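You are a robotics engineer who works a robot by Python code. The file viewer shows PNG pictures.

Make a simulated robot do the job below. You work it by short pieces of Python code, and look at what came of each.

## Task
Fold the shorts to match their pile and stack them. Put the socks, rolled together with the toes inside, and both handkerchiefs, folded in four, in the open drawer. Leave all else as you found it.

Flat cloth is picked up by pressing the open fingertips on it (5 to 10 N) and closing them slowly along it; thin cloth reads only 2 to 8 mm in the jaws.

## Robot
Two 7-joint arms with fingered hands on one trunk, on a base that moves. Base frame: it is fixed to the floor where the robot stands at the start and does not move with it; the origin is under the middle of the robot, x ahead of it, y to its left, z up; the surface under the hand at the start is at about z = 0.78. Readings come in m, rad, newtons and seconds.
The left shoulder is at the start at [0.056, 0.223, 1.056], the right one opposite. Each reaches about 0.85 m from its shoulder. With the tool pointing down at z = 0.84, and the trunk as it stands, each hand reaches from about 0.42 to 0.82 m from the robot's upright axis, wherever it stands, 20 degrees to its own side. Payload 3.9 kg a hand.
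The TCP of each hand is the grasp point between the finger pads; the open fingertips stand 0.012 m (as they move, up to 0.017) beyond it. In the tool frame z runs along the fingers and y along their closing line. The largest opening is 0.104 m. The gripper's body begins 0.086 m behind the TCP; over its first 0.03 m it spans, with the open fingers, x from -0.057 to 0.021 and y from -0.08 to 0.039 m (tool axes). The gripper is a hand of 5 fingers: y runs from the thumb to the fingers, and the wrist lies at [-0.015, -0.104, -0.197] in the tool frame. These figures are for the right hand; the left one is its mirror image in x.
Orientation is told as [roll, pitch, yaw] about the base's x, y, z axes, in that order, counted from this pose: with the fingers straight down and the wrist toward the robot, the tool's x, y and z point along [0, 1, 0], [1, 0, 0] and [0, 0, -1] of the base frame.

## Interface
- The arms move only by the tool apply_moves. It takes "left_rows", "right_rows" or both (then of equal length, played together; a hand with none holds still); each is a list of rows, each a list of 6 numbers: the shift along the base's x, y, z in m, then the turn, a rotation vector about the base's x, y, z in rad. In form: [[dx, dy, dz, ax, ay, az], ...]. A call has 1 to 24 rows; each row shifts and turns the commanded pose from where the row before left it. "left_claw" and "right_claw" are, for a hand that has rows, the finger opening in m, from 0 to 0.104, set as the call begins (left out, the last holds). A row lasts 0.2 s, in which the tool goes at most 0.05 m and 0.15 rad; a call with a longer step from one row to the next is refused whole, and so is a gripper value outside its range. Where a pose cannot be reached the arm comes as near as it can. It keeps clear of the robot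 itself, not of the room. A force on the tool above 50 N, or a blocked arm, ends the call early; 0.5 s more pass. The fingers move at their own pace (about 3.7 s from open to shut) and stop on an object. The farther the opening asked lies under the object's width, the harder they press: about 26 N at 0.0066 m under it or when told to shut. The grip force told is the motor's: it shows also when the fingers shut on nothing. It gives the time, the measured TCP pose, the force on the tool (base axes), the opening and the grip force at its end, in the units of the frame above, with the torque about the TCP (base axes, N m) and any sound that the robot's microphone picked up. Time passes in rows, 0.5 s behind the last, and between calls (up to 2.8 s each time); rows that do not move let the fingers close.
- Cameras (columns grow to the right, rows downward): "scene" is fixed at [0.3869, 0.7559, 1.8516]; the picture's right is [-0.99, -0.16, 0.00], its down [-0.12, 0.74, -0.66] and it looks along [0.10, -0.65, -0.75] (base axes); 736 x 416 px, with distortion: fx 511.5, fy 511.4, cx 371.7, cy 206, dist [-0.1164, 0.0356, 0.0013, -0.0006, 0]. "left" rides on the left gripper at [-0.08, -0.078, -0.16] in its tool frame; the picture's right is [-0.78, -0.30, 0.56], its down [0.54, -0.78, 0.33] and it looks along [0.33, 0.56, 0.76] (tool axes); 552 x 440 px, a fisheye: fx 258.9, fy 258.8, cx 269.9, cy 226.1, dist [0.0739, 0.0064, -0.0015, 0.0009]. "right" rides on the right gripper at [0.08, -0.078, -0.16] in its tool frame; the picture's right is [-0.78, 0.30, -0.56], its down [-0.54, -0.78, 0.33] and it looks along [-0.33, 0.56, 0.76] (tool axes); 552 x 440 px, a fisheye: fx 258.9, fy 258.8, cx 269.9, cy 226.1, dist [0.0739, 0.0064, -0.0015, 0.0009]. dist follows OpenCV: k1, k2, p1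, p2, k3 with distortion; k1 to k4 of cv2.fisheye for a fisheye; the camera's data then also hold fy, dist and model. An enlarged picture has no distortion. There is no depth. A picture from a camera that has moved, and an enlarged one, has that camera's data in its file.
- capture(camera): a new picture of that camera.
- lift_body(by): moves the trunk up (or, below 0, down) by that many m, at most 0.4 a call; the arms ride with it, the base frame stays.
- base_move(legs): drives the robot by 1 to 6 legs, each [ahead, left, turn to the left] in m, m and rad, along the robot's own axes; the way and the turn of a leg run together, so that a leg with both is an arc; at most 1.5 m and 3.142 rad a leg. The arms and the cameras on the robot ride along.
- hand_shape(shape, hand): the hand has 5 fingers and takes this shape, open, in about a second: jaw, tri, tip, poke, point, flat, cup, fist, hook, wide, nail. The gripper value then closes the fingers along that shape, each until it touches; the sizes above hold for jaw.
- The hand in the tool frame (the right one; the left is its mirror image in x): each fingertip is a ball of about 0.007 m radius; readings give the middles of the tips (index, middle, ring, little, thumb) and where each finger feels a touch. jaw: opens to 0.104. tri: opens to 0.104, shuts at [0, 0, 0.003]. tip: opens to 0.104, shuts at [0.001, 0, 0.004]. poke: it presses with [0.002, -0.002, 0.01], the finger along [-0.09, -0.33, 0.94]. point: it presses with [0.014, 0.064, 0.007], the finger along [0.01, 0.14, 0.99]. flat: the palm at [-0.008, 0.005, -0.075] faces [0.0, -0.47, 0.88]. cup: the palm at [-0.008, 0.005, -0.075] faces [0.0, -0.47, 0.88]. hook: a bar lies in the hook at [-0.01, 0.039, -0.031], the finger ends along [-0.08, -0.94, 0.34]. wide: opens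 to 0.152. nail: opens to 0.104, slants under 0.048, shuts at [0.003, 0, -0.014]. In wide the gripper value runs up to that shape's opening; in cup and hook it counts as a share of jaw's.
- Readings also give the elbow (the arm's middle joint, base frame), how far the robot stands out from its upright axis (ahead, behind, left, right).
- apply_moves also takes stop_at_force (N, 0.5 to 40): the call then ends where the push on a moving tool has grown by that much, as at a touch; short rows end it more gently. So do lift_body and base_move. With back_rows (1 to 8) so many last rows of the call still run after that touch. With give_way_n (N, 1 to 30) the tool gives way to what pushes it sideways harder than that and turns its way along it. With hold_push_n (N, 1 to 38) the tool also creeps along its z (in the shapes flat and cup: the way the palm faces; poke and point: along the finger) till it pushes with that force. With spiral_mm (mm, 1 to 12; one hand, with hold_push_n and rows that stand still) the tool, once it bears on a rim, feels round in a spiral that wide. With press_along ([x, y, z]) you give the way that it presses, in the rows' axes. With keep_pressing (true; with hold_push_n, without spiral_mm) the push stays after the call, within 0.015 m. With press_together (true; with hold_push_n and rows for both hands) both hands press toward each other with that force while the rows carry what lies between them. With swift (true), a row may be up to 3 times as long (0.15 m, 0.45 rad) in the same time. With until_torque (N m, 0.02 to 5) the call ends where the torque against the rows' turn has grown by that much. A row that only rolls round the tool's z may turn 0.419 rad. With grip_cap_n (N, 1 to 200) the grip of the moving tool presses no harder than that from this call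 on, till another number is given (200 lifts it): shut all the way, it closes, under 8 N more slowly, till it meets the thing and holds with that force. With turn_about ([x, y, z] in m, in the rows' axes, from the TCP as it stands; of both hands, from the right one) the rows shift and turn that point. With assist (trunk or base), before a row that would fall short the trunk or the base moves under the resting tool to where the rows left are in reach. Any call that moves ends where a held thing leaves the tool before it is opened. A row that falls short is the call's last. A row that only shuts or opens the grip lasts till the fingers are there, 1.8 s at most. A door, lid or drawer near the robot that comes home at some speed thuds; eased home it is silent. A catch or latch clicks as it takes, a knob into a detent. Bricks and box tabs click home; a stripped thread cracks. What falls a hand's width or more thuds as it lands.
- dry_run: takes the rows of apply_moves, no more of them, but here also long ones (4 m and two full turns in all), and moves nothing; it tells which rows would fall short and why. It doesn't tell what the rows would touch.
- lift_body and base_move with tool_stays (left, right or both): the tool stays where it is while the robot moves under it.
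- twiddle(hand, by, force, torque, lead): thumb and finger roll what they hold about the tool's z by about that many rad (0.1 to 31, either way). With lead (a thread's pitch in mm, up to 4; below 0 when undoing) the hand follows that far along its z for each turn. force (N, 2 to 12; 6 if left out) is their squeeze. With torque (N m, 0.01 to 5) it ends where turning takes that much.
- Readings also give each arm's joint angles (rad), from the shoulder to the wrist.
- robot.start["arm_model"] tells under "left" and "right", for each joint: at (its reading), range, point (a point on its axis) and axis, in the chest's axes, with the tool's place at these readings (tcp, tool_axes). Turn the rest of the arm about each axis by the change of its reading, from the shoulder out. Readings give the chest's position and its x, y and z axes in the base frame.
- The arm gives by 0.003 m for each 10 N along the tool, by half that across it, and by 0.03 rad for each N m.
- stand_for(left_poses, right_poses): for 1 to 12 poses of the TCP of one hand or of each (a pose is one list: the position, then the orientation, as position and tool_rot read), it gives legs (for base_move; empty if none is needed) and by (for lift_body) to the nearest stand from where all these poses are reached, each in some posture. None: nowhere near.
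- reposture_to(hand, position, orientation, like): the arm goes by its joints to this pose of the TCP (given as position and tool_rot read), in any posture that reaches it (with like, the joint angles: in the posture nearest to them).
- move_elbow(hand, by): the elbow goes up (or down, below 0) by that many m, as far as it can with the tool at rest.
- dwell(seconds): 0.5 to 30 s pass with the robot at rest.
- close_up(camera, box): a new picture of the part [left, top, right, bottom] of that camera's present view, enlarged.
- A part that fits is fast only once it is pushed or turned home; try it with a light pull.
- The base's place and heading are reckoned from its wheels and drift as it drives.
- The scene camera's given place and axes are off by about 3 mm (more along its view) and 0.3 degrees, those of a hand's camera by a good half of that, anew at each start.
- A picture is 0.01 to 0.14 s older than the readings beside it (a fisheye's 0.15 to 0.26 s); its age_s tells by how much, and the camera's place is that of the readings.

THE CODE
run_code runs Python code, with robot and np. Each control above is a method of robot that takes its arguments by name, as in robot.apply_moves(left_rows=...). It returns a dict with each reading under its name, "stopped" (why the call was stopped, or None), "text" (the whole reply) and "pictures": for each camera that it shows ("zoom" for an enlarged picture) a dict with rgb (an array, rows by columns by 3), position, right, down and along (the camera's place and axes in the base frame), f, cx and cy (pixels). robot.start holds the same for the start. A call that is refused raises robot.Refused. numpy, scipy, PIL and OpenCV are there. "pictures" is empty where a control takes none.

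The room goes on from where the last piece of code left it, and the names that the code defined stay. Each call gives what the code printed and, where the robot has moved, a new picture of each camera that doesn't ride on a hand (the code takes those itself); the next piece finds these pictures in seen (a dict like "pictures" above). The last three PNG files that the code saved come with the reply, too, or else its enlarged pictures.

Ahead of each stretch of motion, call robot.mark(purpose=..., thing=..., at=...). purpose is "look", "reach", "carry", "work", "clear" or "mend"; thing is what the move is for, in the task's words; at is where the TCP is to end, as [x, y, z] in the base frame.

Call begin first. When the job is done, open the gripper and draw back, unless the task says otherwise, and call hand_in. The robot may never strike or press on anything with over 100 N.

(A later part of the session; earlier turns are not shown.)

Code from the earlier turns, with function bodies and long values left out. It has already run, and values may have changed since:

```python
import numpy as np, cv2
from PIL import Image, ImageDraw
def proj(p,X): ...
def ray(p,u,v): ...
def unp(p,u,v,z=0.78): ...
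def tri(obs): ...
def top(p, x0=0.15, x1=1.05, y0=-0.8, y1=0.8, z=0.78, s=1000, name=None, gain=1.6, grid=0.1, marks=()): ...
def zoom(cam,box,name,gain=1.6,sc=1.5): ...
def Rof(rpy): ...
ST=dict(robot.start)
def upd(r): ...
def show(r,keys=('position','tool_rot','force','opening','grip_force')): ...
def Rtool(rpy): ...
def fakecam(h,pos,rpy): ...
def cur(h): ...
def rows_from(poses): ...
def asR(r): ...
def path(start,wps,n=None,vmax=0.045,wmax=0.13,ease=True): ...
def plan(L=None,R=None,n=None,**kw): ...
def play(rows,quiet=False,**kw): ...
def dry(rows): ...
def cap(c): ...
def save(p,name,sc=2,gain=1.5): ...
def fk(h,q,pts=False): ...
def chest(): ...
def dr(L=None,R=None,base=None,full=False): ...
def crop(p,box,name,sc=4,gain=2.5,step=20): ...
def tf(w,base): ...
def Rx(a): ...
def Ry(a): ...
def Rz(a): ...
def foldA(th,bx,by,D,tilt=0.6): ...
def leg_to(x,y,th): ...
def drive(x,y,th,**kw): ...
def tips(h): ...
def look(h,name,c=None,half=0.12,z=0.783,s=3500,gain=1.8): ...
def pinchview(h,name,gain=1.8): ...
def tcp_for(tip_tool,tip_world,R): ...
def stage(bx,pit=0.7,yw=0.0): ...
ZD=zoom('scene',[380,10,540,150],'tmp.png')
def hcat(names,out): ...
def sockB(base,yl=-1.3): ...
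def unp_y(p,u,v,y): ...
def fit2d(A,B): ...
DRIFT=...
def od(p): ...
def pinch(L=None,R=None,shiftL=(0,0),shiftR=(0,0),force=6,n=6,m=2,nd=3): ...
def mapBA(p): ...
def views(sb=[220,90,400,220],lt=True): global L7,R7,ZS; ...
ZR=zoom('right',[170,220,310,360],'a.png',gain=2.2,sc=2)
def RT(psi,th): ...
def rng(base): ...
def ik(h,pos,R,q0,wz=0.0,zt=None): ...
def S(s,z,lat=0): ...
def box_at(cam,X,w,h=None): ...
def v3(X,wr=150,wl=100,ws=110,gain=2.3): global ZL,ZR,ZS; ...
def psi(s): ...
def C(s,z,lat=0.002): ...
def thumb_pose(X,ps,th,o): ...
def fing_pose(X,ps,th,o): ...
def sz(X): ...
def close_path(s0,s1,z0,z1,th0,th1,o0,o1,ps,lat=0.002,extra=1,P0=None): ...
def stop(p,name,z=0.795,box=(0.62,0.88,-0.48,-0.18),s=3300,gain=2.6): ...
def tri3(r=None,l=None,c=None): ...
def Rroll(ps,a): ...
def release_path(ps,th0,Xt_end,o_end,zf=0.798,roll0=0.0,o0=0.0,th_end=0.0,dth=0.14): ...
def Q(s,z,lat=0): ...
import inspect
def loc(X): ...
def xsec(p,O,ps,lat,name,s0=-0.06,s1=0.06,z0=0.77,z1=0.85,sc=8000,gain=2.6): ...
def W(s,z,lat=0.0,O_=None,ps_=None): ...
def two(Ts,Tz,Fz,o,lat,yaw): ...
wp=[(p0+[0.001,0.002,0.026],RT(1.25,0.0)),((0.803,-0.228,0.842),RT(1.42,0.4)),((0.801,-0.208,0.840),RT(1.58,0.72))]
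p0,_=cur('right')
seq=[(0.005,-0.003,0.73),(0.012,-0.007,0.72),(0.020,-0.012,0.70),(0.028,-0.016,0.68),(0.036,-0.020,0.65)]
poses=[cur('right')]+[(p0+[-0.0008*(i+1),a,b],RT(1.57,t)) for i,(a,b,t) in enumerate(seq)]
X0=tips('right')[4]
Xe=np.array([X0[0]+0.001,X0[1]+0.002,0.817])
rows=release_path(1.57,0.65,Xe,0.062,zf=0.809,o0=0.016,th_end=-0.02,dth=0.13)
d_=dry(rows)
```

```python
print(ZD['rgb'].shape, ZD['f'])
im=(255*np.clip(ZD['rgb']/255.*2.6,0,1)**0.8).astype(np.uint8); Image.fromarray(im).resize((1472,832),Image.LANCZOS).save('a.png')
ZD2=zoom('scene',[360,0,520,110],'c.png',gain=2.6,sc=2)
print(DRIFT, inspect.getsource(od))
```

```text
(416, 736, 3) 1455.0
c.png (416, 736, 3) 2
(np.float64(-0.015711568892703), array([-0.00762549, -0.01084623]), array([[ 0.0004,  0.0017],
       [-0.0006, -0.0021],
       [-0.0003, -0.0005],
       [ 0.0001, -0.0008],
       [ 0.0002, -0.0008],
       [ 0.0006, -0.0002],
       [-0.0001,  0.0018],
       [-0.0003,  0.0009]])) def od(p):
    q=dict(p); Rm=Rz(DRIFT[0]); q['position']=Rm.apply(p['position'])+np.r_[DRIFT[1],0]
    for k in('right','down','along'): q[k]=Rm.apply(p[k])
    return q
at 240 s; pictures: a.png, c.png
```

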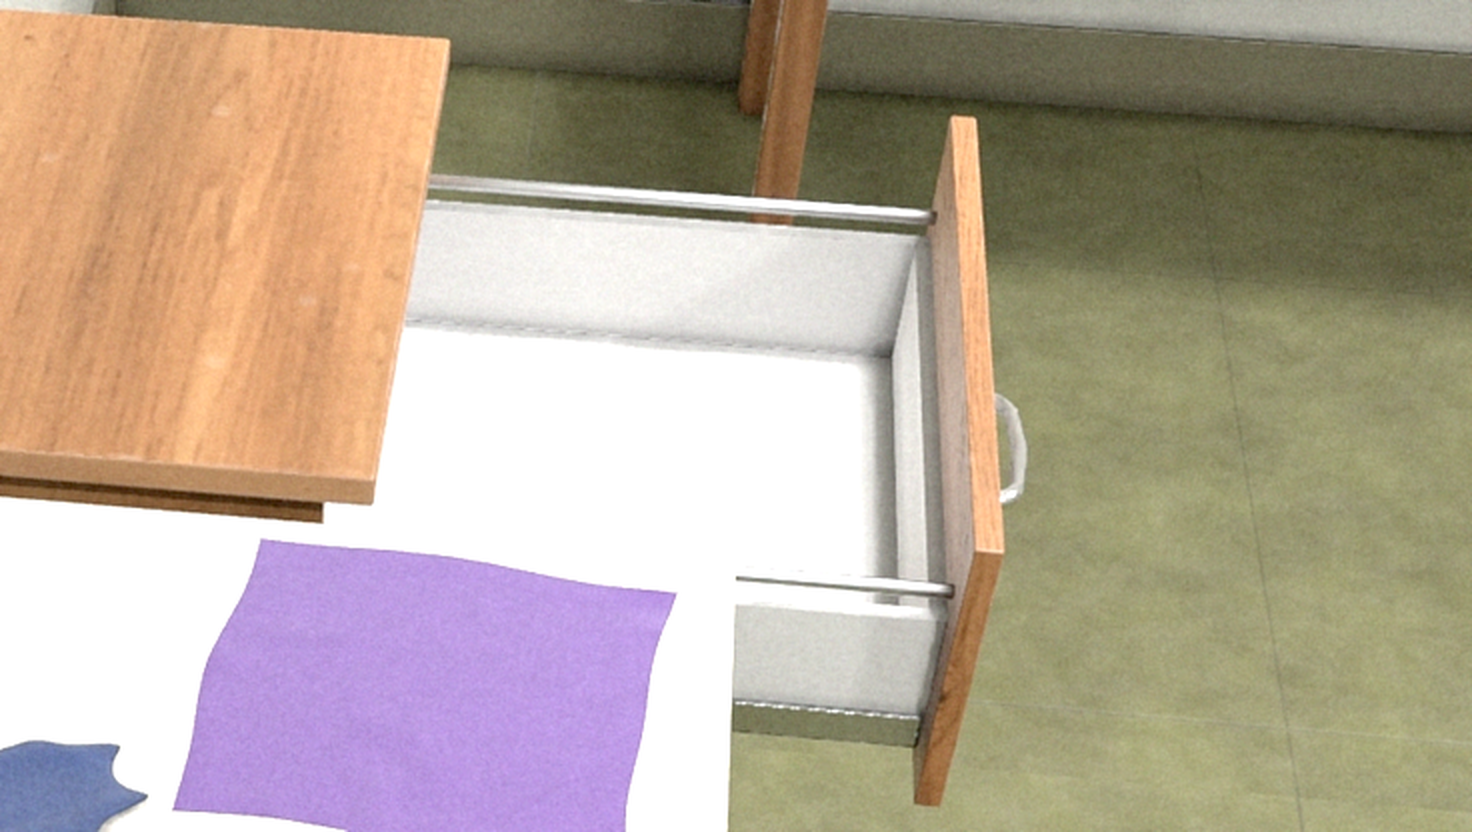

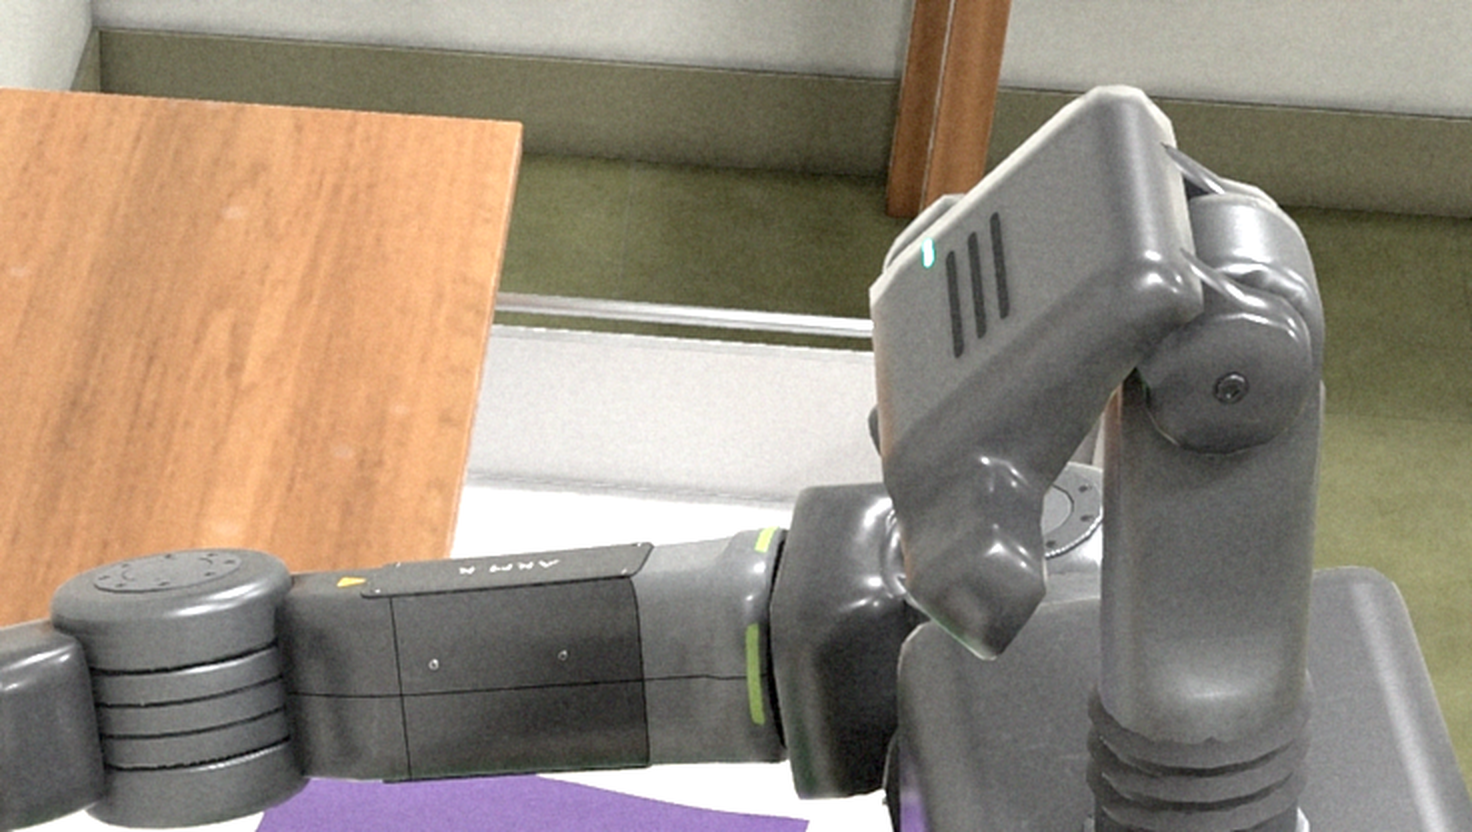

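```python
from scipy.optimize import brentq
D_=od(ZD); U=lambda u,v,z: unp(D_,u/2-.25,v/2-.25,z)
for zt in (0.795,):
    a=U(448,40,zt); b=U(374,481,zt); c=U(0,452,zt); print('dresser',a.round(3),b.round(3),c.round(3))
    yax=(a-b)/np.linalg.norm(a-b); mid=(a+b)/2; print('yax',yax.round(3),'w',np.linalg.norm(a-b))
    for nm,(p,q) in dict(paneltop=((951,117),(975,553)),rail=((933,217),(950,591)),walltop=((925,237),(945,612)),).items():
        z=brentq(lambda z:((U(*p,z)+U(*q,z))/2-mid)@yax,0.3,0.9); print(nm,round(z,3),U(*p,z).round(3),U(*q,z).round(3))
        if nm=='walltop': zw=z; far=U(918,240,z); near=U(945,615,z)
    # floor: on the far wall plane
    for uv in((892,357),(405,325)):
        z=brentq(lambda z:(U(*uv,z)-far)@yax,0.3,0.9); print('floor',U(*uv,z).round(3))
    z=brentq(lambda z:(U(918,717,z)-near)@yax,0.3,0.9); print('near wall bottom',U(918,717,z).round(3))
    print('handle',U(1025,450,0.67).round(3))
print(U(735,577,0.78).round(3))
```

```text
dresser [ 0.513 -1.269  0.795] [ 0.508 -0.729  0.795] [ 0.738 -0.725  0.795]
yax [ 0.009 -1.     0.   ] w 0.5403977052987552
paneltop 0.769 [ 0.148 -1.26   0.769] [ 0.144 -0.745  0.769]
rail 0.711 [ 0.15  -1.222  0.711] [ 0.147 -0.782  0.711]
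walltop 0.695 [ 0.153 -1.222  0.695] [ 0.147 -0.782  0.695]
floor [ 0.16  -1.217  0.596]
floor [ 0.529 -1.214  0.591]
near wall bottom [ 0.149 -0.779  0.611]
handle [ 0.084 -1.002  0.67 ]
[ 0.288 -0.686  0.78 ]
at 240 s; pictures: none, as the robot has not moved
```

```python
for yaw in (-1.2,-0.6,0.0,0.6):
  for th in (-0.3,0.3,0.6):
    mid=((0.55,-0.55,0.95),RT(0.7 if yaw>-1 else 0.2,0)); 
    t=dr(R=[mid,((0.35,-0.92,0.88),RT(yaw,0)),((0.35,-0.92,0.635),RT(yaw,th))],base=(0.1741,-0.2113,0.13))
    print(yaw,th,t[:330])
```

```text
-1.2 -0.3 every row is in reach
-1.2 0.3 every row is in reach
-1.2 0.6 every row is in reach
-0.6 -0.3 every row is in reach
-0.6 0.3 every row is in reach
-0.6 0.6 every row is in reach
0.0 -0.3 every row is in reach
0.0 0.3 every row is in reach
0.0 0.6 every row is in reach
0.6 -0.3 right hand would fall short: row 3 (row 3: joint 3 at its end (1 is at the shoulder); short by 0.044 m and 0.052 rad; the last pose is in reach with the trunk moved by -0.1 m; with assist the robot looks for a place from which the rows are in reach)
0.6 0.3 every row is in reach
0.6 0.6 every row is in reach
at 240 s; pictures: scene
```

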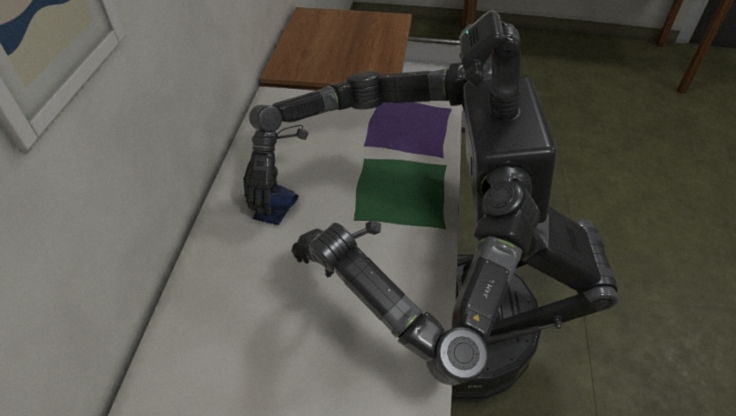

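```python
O=np.array([0.798,-0.170,0]); ps=1.42; e=np.array([np.cos(ps),np.sin(ps),0]); nl=np.array([-np.sin(ps),np.cos(ps),0])
print([loc(t) for t in tips('right')])
n=9; k=np.arange(1,n+1)
os_=np.minimum(0.094,0.062+0.0056*k)
Ts=np.interp(k,[0,1,2,6,9],[-0.008,-0.008,-0.012,-0.053,-0.057]); Tz=np.interp(k,[0,1,2,4,6,9],[0.817,0.828,0.838,0.838,0.822,0.791]); Fz=np.interp(k,[0,3,6,9],[0.817,0.824,0.826,0.820])
yw=np.interp(k,[0,1,8],[1.57,1.57,1.42]); la=np.interp(k,[0,9],[0.0,0.0])
poses=[cur('right')]+[two(Ts[i],Tz[i],Fz[i],os_[i],la[i],yw[i]) for i in range(n)]
rows={'right_rows':rows_from(poses)}; d_=dry(rows)
print([np.round(Ts[i]+(os_[i]+0.015)*np.cos(np.arcsin((Tz[i]-Fz[i])/(os_[i]+0.015))),3) for i in range(n)])
robot.mark(purpose='reach',thing='socks',at=[float(v) for v in poses[-1][0]])
play(rows,right_claw=0.094)
print([loc(t) for t in tips('right')],ST['right_elbow'])
v3(W(0.0,0.805,0.005),wr=200,wl=100)
```

```text
[array([0.0693, 0.0163, 0.8177]), array([6.990e-02, 7.000e-04, 8.173e-01]), array([ 0.0733, -0.0162,  0.8216]), array([ 0.0774, -0.0304,  0.8343]), array([-8.100e-03, -1.000e-04,  8.169e-01])]
9 rows: every row is in reach
[np.float64(0.074), np.float64(0.075), np.float64(0.07), np.float64(0.066), np.float64(0.062), np.float64(0.056), np.float64(0.054), np.float64(0.051), np.float64(0.048)]
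t 242.4 stopped: None
  left {'position': [0.5998, 0.0901, 0.8799], 'tool_rot': [-0.002, 0.002, -0.887], 'force': [0.1, -0.7, 0.2], 'opening': 0.0405, 'grip_force': 0.1}
  right {'position': [0.7969, -0.1762, 0.8091], 'tool_rot': [0.003, -0.269, 1.419], 'force': [-0.3, -1.2, 0.1], 'opening': 0.096, 'grip_force': 0.1}
  | right joints allow a turn about the tool's z of: [3.316, -0.873]
[array([0.0438, 0.0055, 0.8183]), array([ 0.0458, -0.0116,  0.8199]), array([ 0.0453, -0.0278,  0.8234]), array([ 0.0403, -0.0422,  0.8398]), array([-5.820e-02, -3.000e-04,  7.911e-01])] [0.551, -0.518, 0.944]
at 242 s; pictures: scene, a.png, c.png
```

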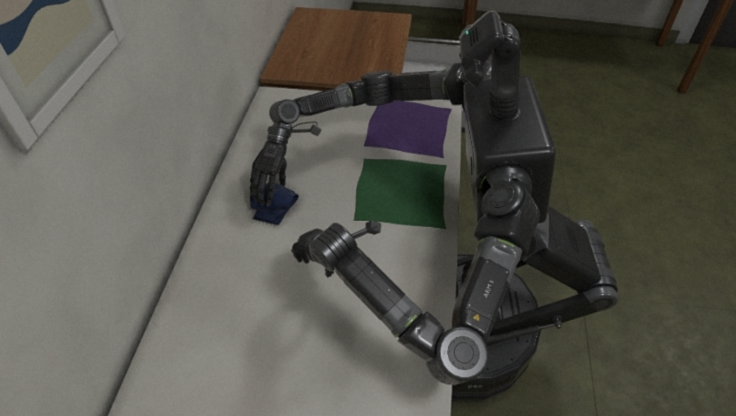

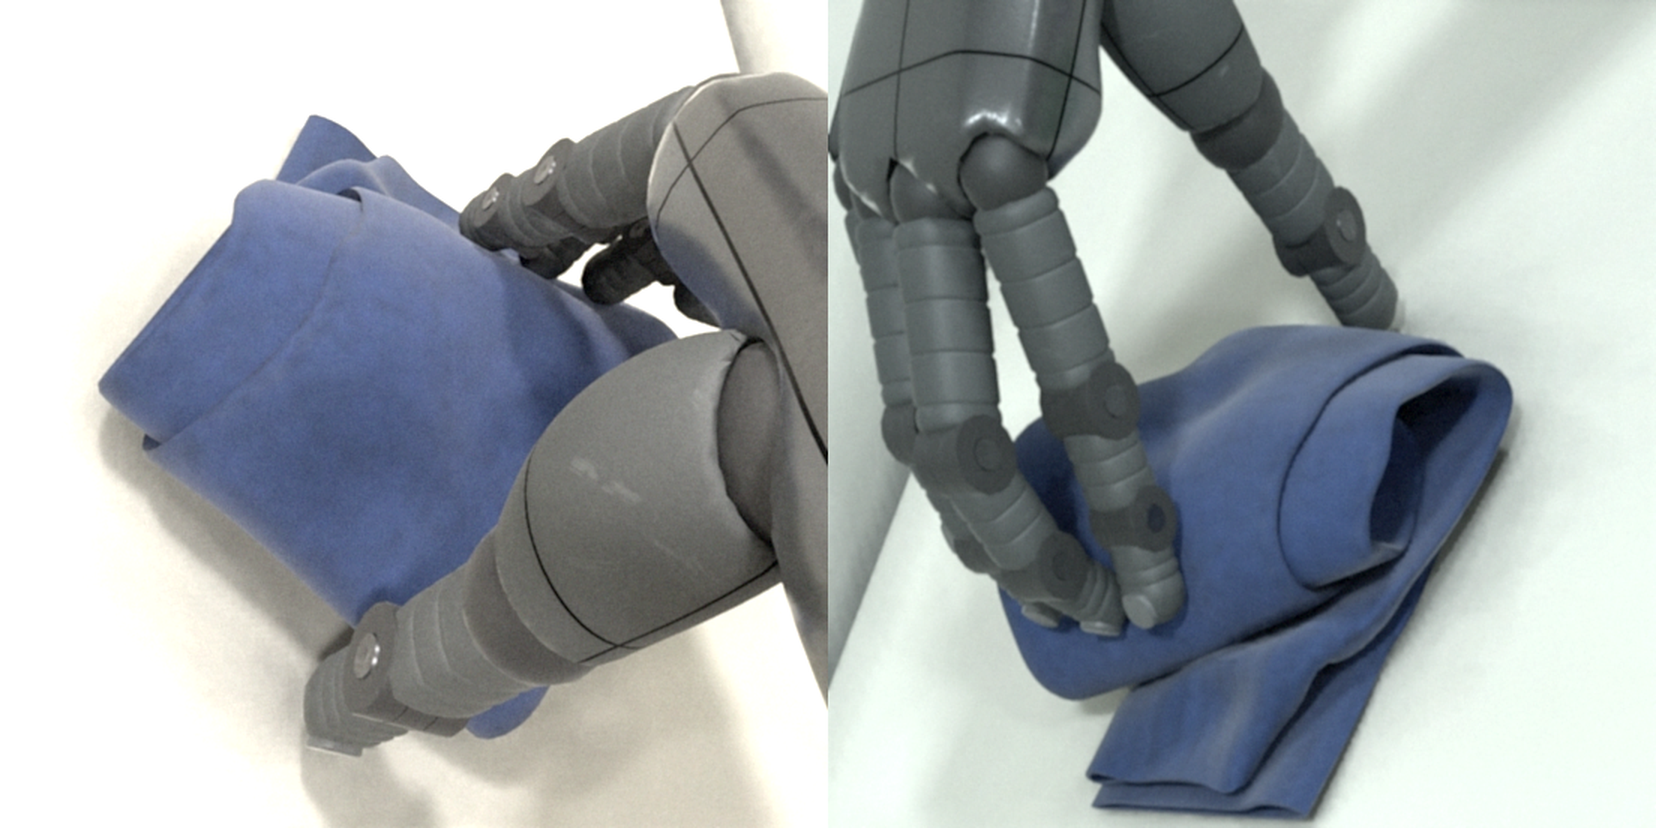

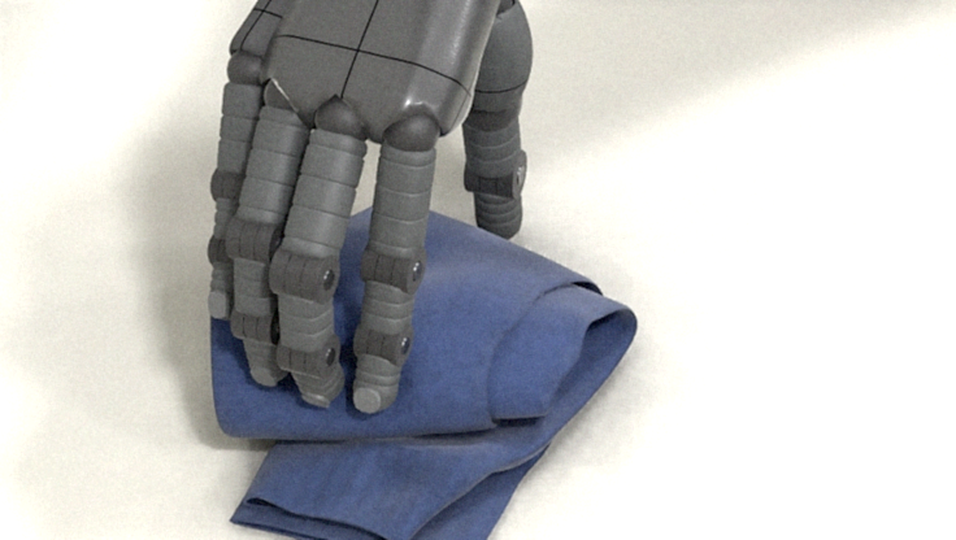

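```python
n=10; k=np.arange(1,n+1)
os_=np.maximum(0.035,0.096-0.0060*k)
Ts=np.interp(k,[0,3,10],[-0.058,-0.053,-0.050]); Tz=np.interp(k,[0,2,10],[0.791,0.7905,0.7905]); Fz=np.interp(k,[0,2,10],[0.819,0.815,0.812])
poses=[cur('right')]+[two(Ts[i],Tz[i],Fz[i],os_[i],0.0,1.42) for i in range(n)]
rows={'right_rows':rows_from(poses)}; d_=dry(rows)
robot.mark(purpose='work',thing='socks',at=[float(v) for v in poses[-1][0]])
play(rows,right_claw=0.036)
print([loc(t) for t in tips('right')],ST['right_elbow'])
v3(W(-0.02,0.81,0.005),wr=200,wl=100)
```

```text
10 rows: every row is in reach
t 244.9 stopped: None
  left {'position': [0.5998, 0.0899, 0.8799], 'tool_rot': [-0.002, 0.002, -0.887], 'force': [0.1, -0.8, 0.4], 'opening': 0.0405, 'grip_force': 0.0}
  right {'position': [0.7942, -0.1977, 0.8046], 'tool_rot': [0.002, -0.436, 1.417], 'force': [-0.9, -2.4, 0.4], 'opening': 0.0237, 'grip_force': 1.5}
  | right joints allow a turn about the tool's z of: [0.524, -1.047]
[array([-0.0105,  0.0048,  0.8091]), array([-0.0119, -0.0116,  0.8094]), array([-0.0157, -0.0283,  0.8101]), array([-0.0204, -0.0436,  0.8218]), array([-0.0431, -0.0015,  0.7954])] [0.528, -0.543, 0.915]
at 245 s; pictures: scene, a.png, c.png
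```

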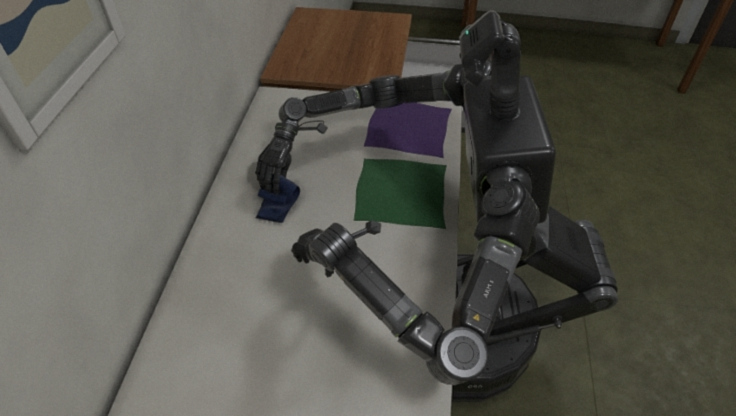

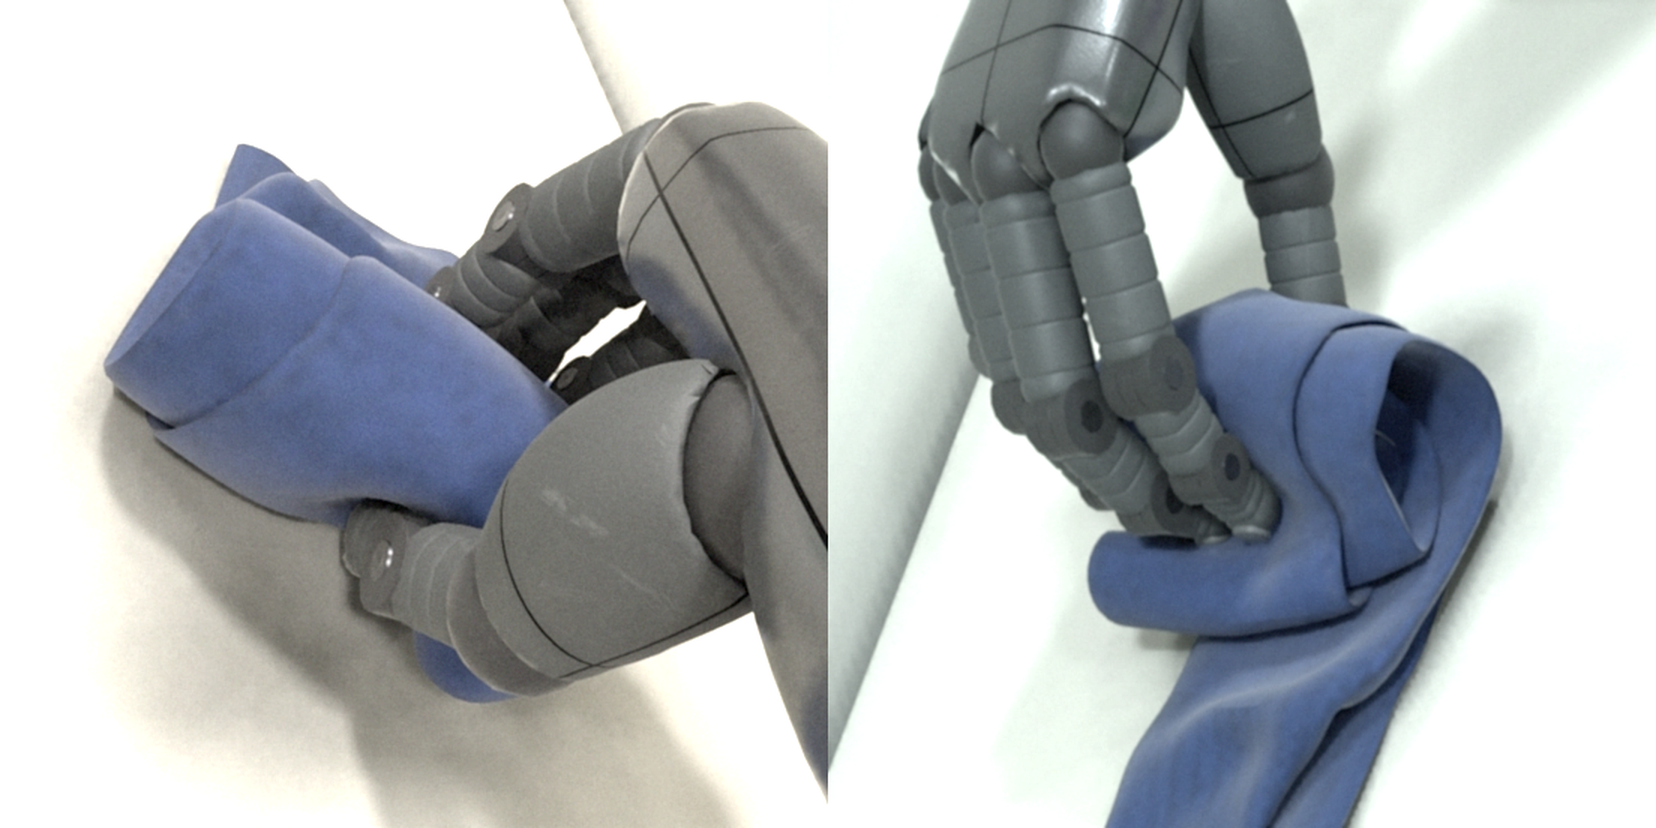

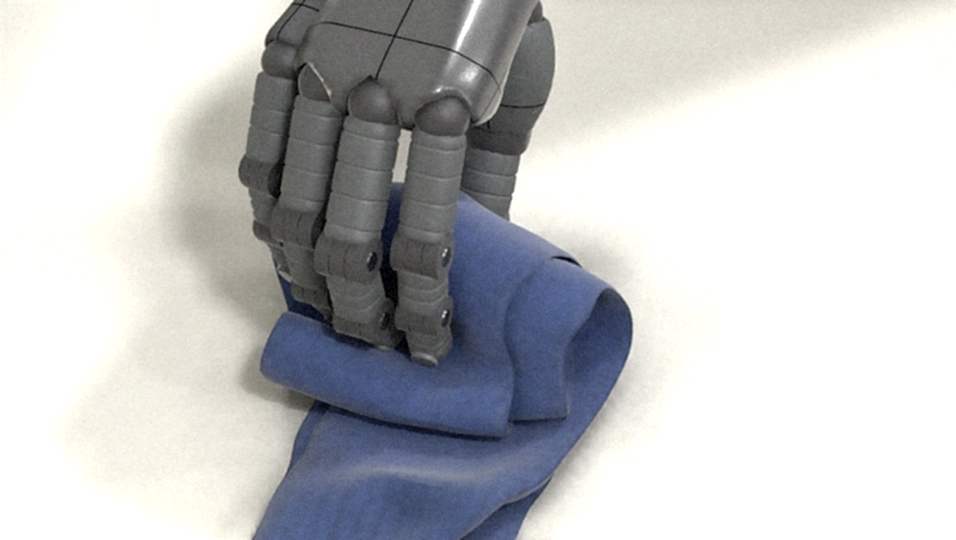

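```python
p0,_=cur('right')
wp=[(p0+[0,0.0,0.05],RT(1.38,-0.15)),((0.765,-0.26,0.945),RT(1.2,0.0)),((0.64,-0.52,0.965),RT(0.7,0.0)),((0.46,-0.76,0.955),RT(0.25,0.0)),((0.335,-0.895,0.88),RT(0.0,0.0))]
rows=plan(R=wp,vmax=0.045,wmax=0.13); print(len(rows['right_rows'])); d_=dry(rows); print(d_)
```

```text
26
26 rows: every row is in reach
every row is in reach
at 245 s; pictures: scene
```

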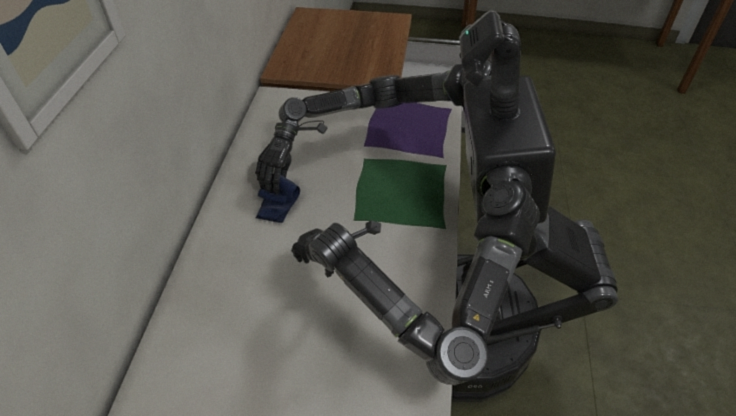

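```python
robot.mark(purpose='carry',thing='socks',at=[0.335,-0.895,0.88])
r=upd(robot.apply_moves(right_rows=[[-0.0003,-0.002,0,0,0,0]]*3,right_claw=0.0)); show(r)
p0,_=cur('right'); wp[0]=(p0+[0,0.0,0.05],RT(1.38,-0.15))
rows=plan(R=wp,vmax=0.045,wmax=0.13)['right_rows']
r=upd(robot.apply_moves(right_rows=rows[:15])); show(r); print(ST['right_elbow'])
pa=cap('right')
if not r['stopped'] and ST['right_elbow'][2]>0.89:
    r=upd(robot.apply_moves(right_rows=rows[15:])); show(r); print(ST['right_elbow'])
pb=cap('right'); 
g=lambda p:(255*np.clip(p['rgb']/255.*2,0,1)**0.8).astype(np.uint8)
Image.fromarray(np.hstack([g(pa),g(pb)])).resize((1656,660),Image.LANCZOS).save('a.png')
ZS=zoom('scene',box_at('scene',cur('right')[0]-[0,0,0.08],150,85),'c.png',gain=2.3,sc=1.5)
```

```text
t 246.4 stopped: None
  left {'position': [0.5998, 0.09, 0.8799], 'tool_rot': [-0.002, 0.002, -0.887], 'force': [0.0, -0.7, 0.2], 'opening': 0.0405, 'grip_force': 0.1}
  right {'position': [0.7932, -0.2032, 0.8051], 'tool_rot': [0.002, -0.436, 1.419], 'force': [-0.6, -1.7, 0.9], 'opening': 0.0137, 'grip_force': 25.8}
  | right joints allow a turn about the tool's z of: [0.524, -1.047]
t 250.2 stopped: None
  left {'position': [0.5989, 0.0886, 0.8805], 'tool_rot': [0.0, 0.002, -0.887], 'force': [0.3, -0.6, 0.3], 'opening': 0.0405, 'grip_force': 0.0}
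  right {'position': [0.5652, -0.6297, 0.9629], 'tool_rot': [0.002, 0.0, 0.51], 'force': [0.0, 0.3, -0.3], 'opening': 0.0071, 'grip_force': 26.1}
  | right joints allow a turn about the tool's z of: [1.571, -1.396]
[0.193, -0.744, 1.083]
t 253.4 stopped: None
  left {'position': [0.5981, 0.0884, 0.8812], 'tool_rot': [0.002, 0.002, -0.887], 'force': [0.4, -0.7, 0.3], 'opening': 0.0405, 'grip_force': 0.1}
  right {'position': [0.3334, -0.8962, 0.879], 'tool_rot': [-0.004, 0.0, 0.002], 'force': [0.1, -0.3, -0.4], 'opening': 0.0069, 'grip_force': 26.0}
  | right joints allow a turn about the tool's z of: [3.665, -2.094]
[0.044, -0.673, 1.043]
c.png (416, 736, 3) 1.5
at 256 s; pictures: scene, a.png, c.png
```

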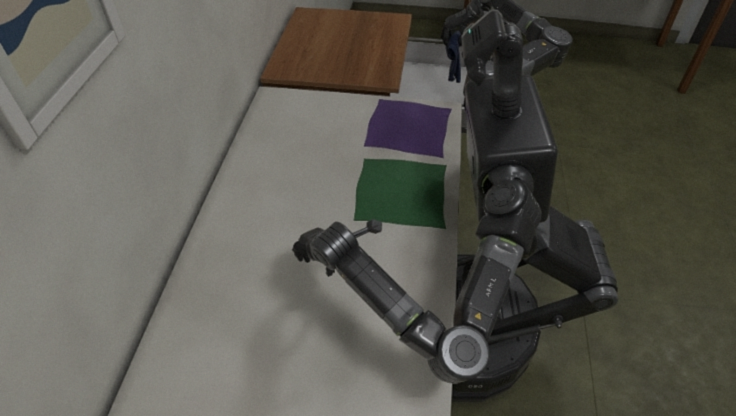

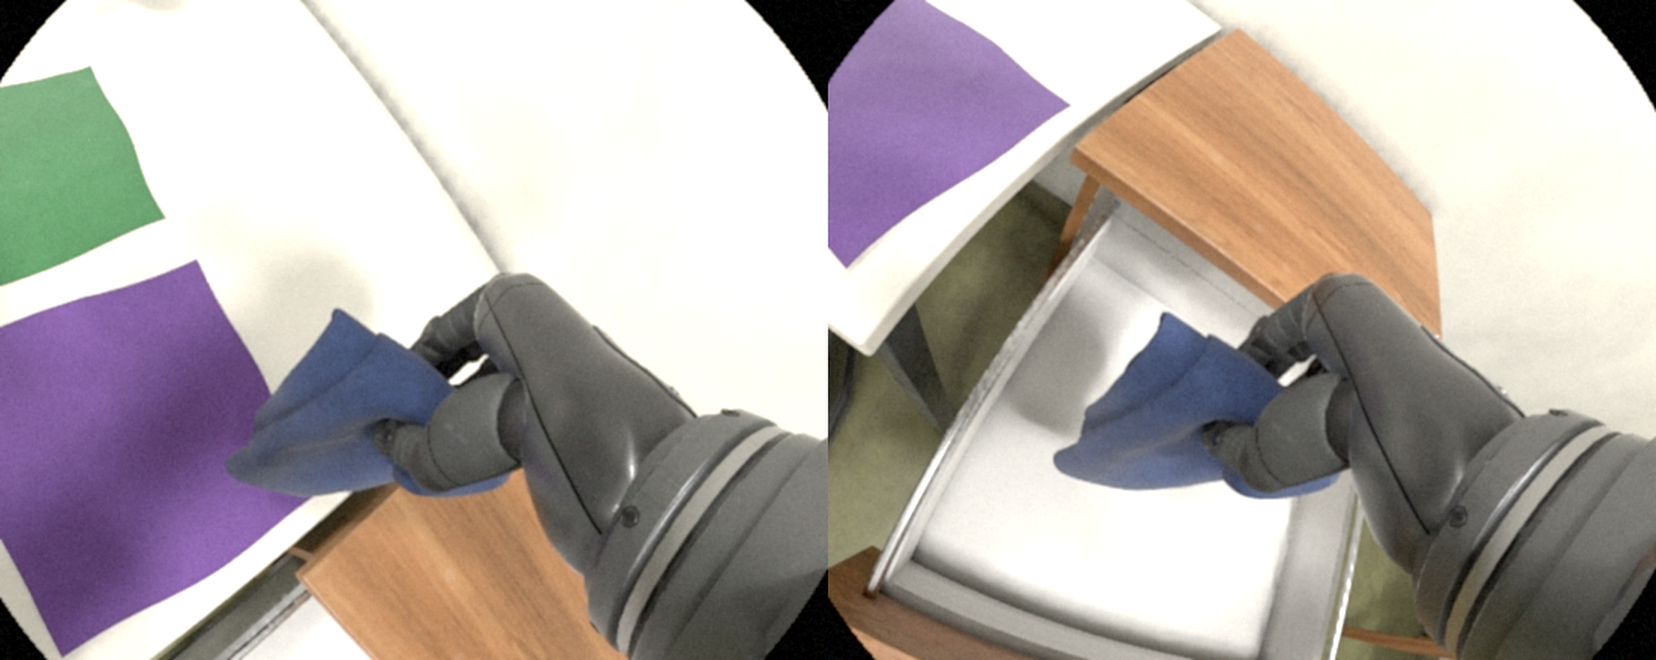

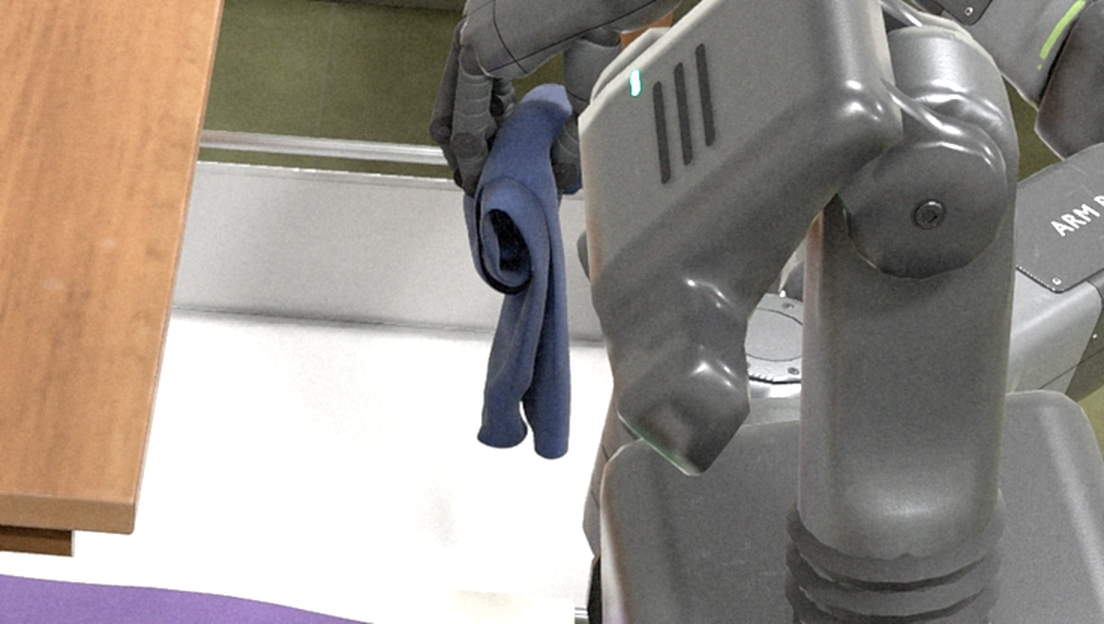

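```python
rp=lambda u,v:(pb,(u-828)/1.5-.17,v/1.5-.17); sd=lambda u,v:(D_,u/2-.25,v/2-.25)
for nm,ob in dict(rail=[rp(872,592),sd(950,591)],dresser=[rp(1074,149),sd(374,481)],purple=[rp(1070,104),sd(261,540)],panel=[rp(873,547),sd(975,553)]).items():
    X,er=tri(ob); print(nm,X.round(3),er)
# floor lines at several heights
for z in (0.58,0.60,0.62):
    print(z,'near-front',unp(pb,*rp(915,555)[1:],z).round(3),'far line',unp(pb,*rp(1290,505)[1:],z).round(3),unp(pb,*rp(1263,655)[1:],z).round(3),'near-back',unp(pb,*rp(1090,255)[1:],z).round(3),'scene far',U(892,357,z).round(3),U(405,325,z).round(3))
Zs=od(ZS)
for uv in ((500,445),(552,458),(510,292),(545,88)):
    for y in(-0.85,-0.89):
        w=ray(Zs,uv[0]/1.5,uv[1]/1.5); t=(y-Zs['position'][1])/w[1]; print(uv,(Zs['position']+t*w).round(3),end=' ')
    print()
X,er=tri([(Zs,552/1.5,456/1.5),rp(1056,462)]); print(X,er)
Z=zoom('right',[100,170,360,400],'a.png',gain=1.8)
```

```text
rail [ 0.148 -0.778  0.715] [array([ 0.2, -0.5]), array([ 0.5, -0.2])]
dresser [ 0.507 -0.725  0.795] [array([ 1.6, -1.1]), array([1.3, 1.5])]
purple [ 0.57 -0.68  0.78] [array([ 0.9, -0.6]), array([0.8, 1. ])]
panel [ 0.161 -0.769  0.746] [array([-10.6,  20.3]), array([-18.2,   2. ])]
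0.58 near-front [ 0.156 -0.784  0.58 ] far line [ 0.397 -1.208  0.58 ] [ 0.175 -1.235  0.58 ] near-back [ 0.571 -0.773  0.58 ] scene far [ 0.157 -1.242  0.58 ] [ 0.53  -1.232  0.58 ]
0.6 near-front [ 0.16  -0.785  0.6  ] far line [ 0.391 -1.191  0.6  ] [ 0.178 -1.216  0.6  ] near-back [ 0.557 -0.775  0.6  ] scene far [ 0.161 -1.211  0.6  ] [ 0.528 -1.201  0.6  ]
0.62 near-front [ 0.165 -0.787  0.62 ] far line [ 0.385 -1.174  0.62 ] [ 0.182 -1.198  0.62 ] near-back [ 0.544 -0.777  0.62 ] scene far [ 0.165 -1.179  0.62 ] [ 0.526 -1.17   0.62 ]
(500, 445) [ 0.329 -0.85   0.764] (500, 445) [ 0.327 -0.89   0.736] 
(552, 458) [ 0.301 -0.85   0.759] (552, 458) [ 0.299 -0.89   0.731] 
(510, 292) [ 0.334 -0.85   0.854] (510, 292) [ 0.333 -0.89   0.829] 
(545, 88) [ 0.331 -0.85   0.966] (545, 88) [ 0.329 -0.89   0.943] 
[ 0.29587123 -0.85089957  0.75791353] [array([6.4, 1.8]), array([ 3., -4.])]
a.png (552, 552, 3) 1.5
at 259 s; pictures: a.png
```

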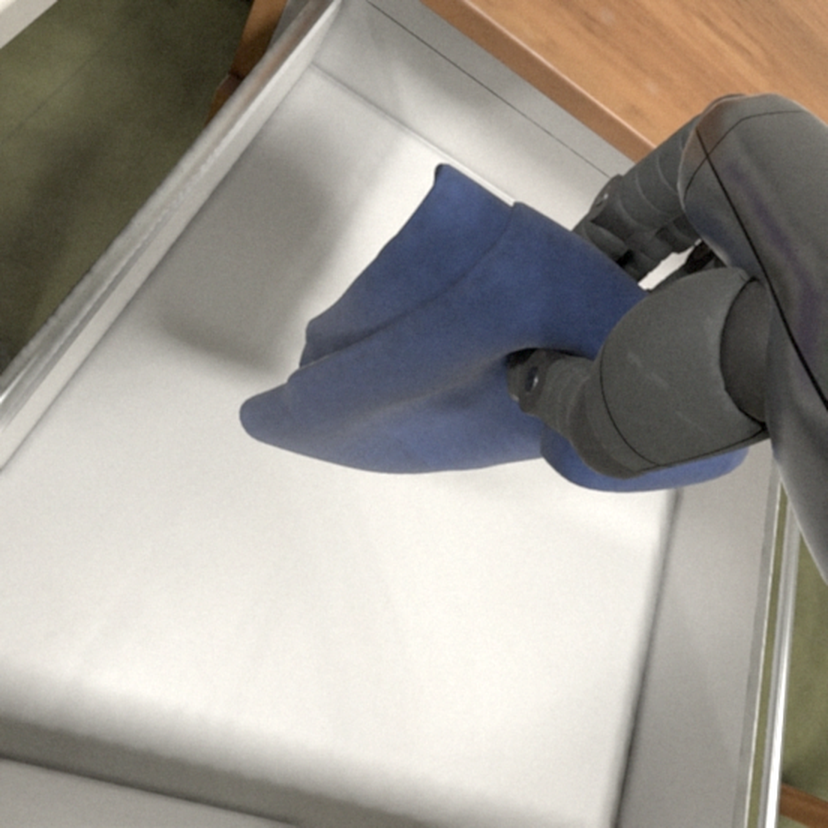

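```python
wp=[((0.385,-0.90,0.765),RT(0,-0.22)),((0.375,-0.90,0.728),RT(0,-0.25)),((0.345,-0.90,0.700),RT(0,-0.15)),((0.318,-0.90,0.674),RT(0,0.03))]
rows=plan(R=wp,vmax=0.024,wmax=0.13)['right_rows']; d_=dry({'right_rows':rows})
robot.mark(purpose='carry',thing='socks',at=[0.36,-0.90,0.637])
r=upd(robot.apply_moves(right_rows=rows[:6])); show(r); print(ST['right_elbow'])
if not r['stopped'] and ST['right_elbow'][2]>0.9:
    r=upd(robot.apply_moves(right_rows=rows[6:])); show(r); print(ST['right_elbow'])
def vd(wr=220,ws=110):
    global ZR,ZS
    X=cur('right')[0]+[0.0,0.01,-0.02]
    ZR=zoom('right',box_at('right',X,wr),'a.png',gain=2.0); ZS=zoom('scene',box_at('scene',X,ws,ws*416/736),'c.png',gain=2.2,sc=1.5)
vd()
```

```text
12 rows: every row is in reach
t 264.9 stopped: None
  left {'position': [0.5982, 0.0884, 0.8811], 'tool_rot': [0.002, 0.002, -0.887], 'force': [0.6, -0.7, 0.2], 'opening': 0.0405, 'grip_force': 0.1}
  right {'position': [0.3861, -0.8994, 0.7702], 'tool_rot': [0.002, -0.211, 0.0], 'force': [0.1, 0.0, -0.1], 'opening': 0.005, 'grip_force': 26.3}
  | right joints allow a turn about the tool's z of: [0.524, -2.094]
[0.065, -0.67, 0.958]
t 266.8 stopped: None
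  left {'position': [0.5982, 0.0883, 0.8812], 'tool_rot': [0.002, 0.002, -0.887], 'force': [0.4, -0.8, 0.4], 'opening': 0.0405, 'grip_force': 0.2}
  right {'position': [0.3192, -0.8992, 0.6747], 'tool_rot': [0.0, 0.026, -0.002], 'force': [-0.3, -0.3, -0.1], 'opening': 0.005, 'grip_force': 25.9}
  | right joints allow a turn about the tool's z of: [0.524, -2.094]
[0.063, -0.666, 0.952]
a.png (552, 552, 3) 1.5
c.png (416, 736, 3) 1.5
at 267 s; pictures: scene, a.png, c.png
```

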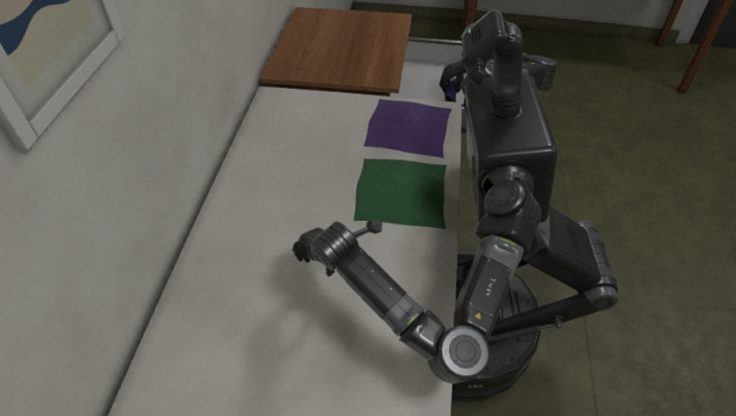

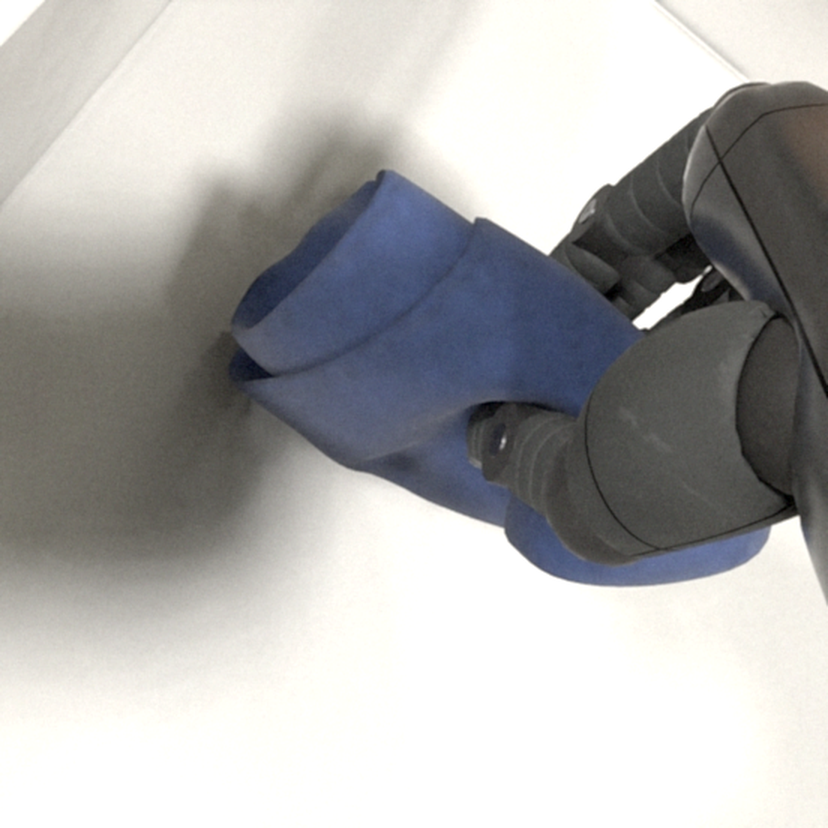

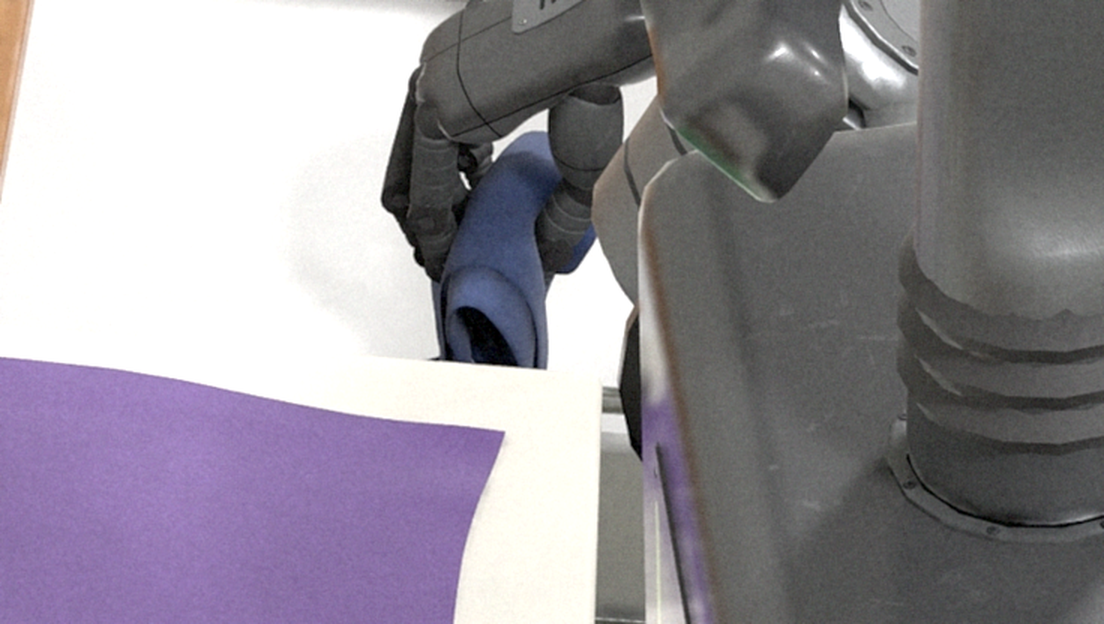

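```python
wp=[((0.324,-0.90,0.666),RT(0,0.3)),((0.338,-0.90,0.657),RT(0,0.55)),((0.356,-0.90,0.646),RT(0,0.68))]
rows=plan(R=wp,vmax=0.012,wmax=0.13); d_=dry(rows)
play(rows); print(ST['right_elbow'],tips('right').round(3))
vd(240)
```

```text
7 rows: every row is in reach
t 268.7 stopped: None
  left {'position': [0.5991, 0.0881, 0.8809], 'tool_rot': [0.002, 0.002, -0.888], 'force': [0.4, -0.8, 0.3], 'opening': 0.0405, 'grip_force': 0.2}
  right {'position': [0.3574, -0.9, 0.646], 'tool_rot': [0.0, 0.684, -0.003], 'force': [-1.7, -0.6, -0.2], 'opening': 0.0048, 'grip_force': 26.5}
  | right joints allow a turn about the tool's z of: [2.967, -0.175]
[0.2, -0.744, 1.017] [[ 0.364 -0.898  0.635]
 [ 0.363 -0.912  0.637]
 [ 0.36  -0.928  0.642]
 [ 0.369 -0.943  0.652]
 [ 0.346 -0.9    0.652]]
a.png (552, 552, 3) 1.5
c.png (416, 736, 3) 1.5
at 269 s; pictures: scene, a.png, c.png
```

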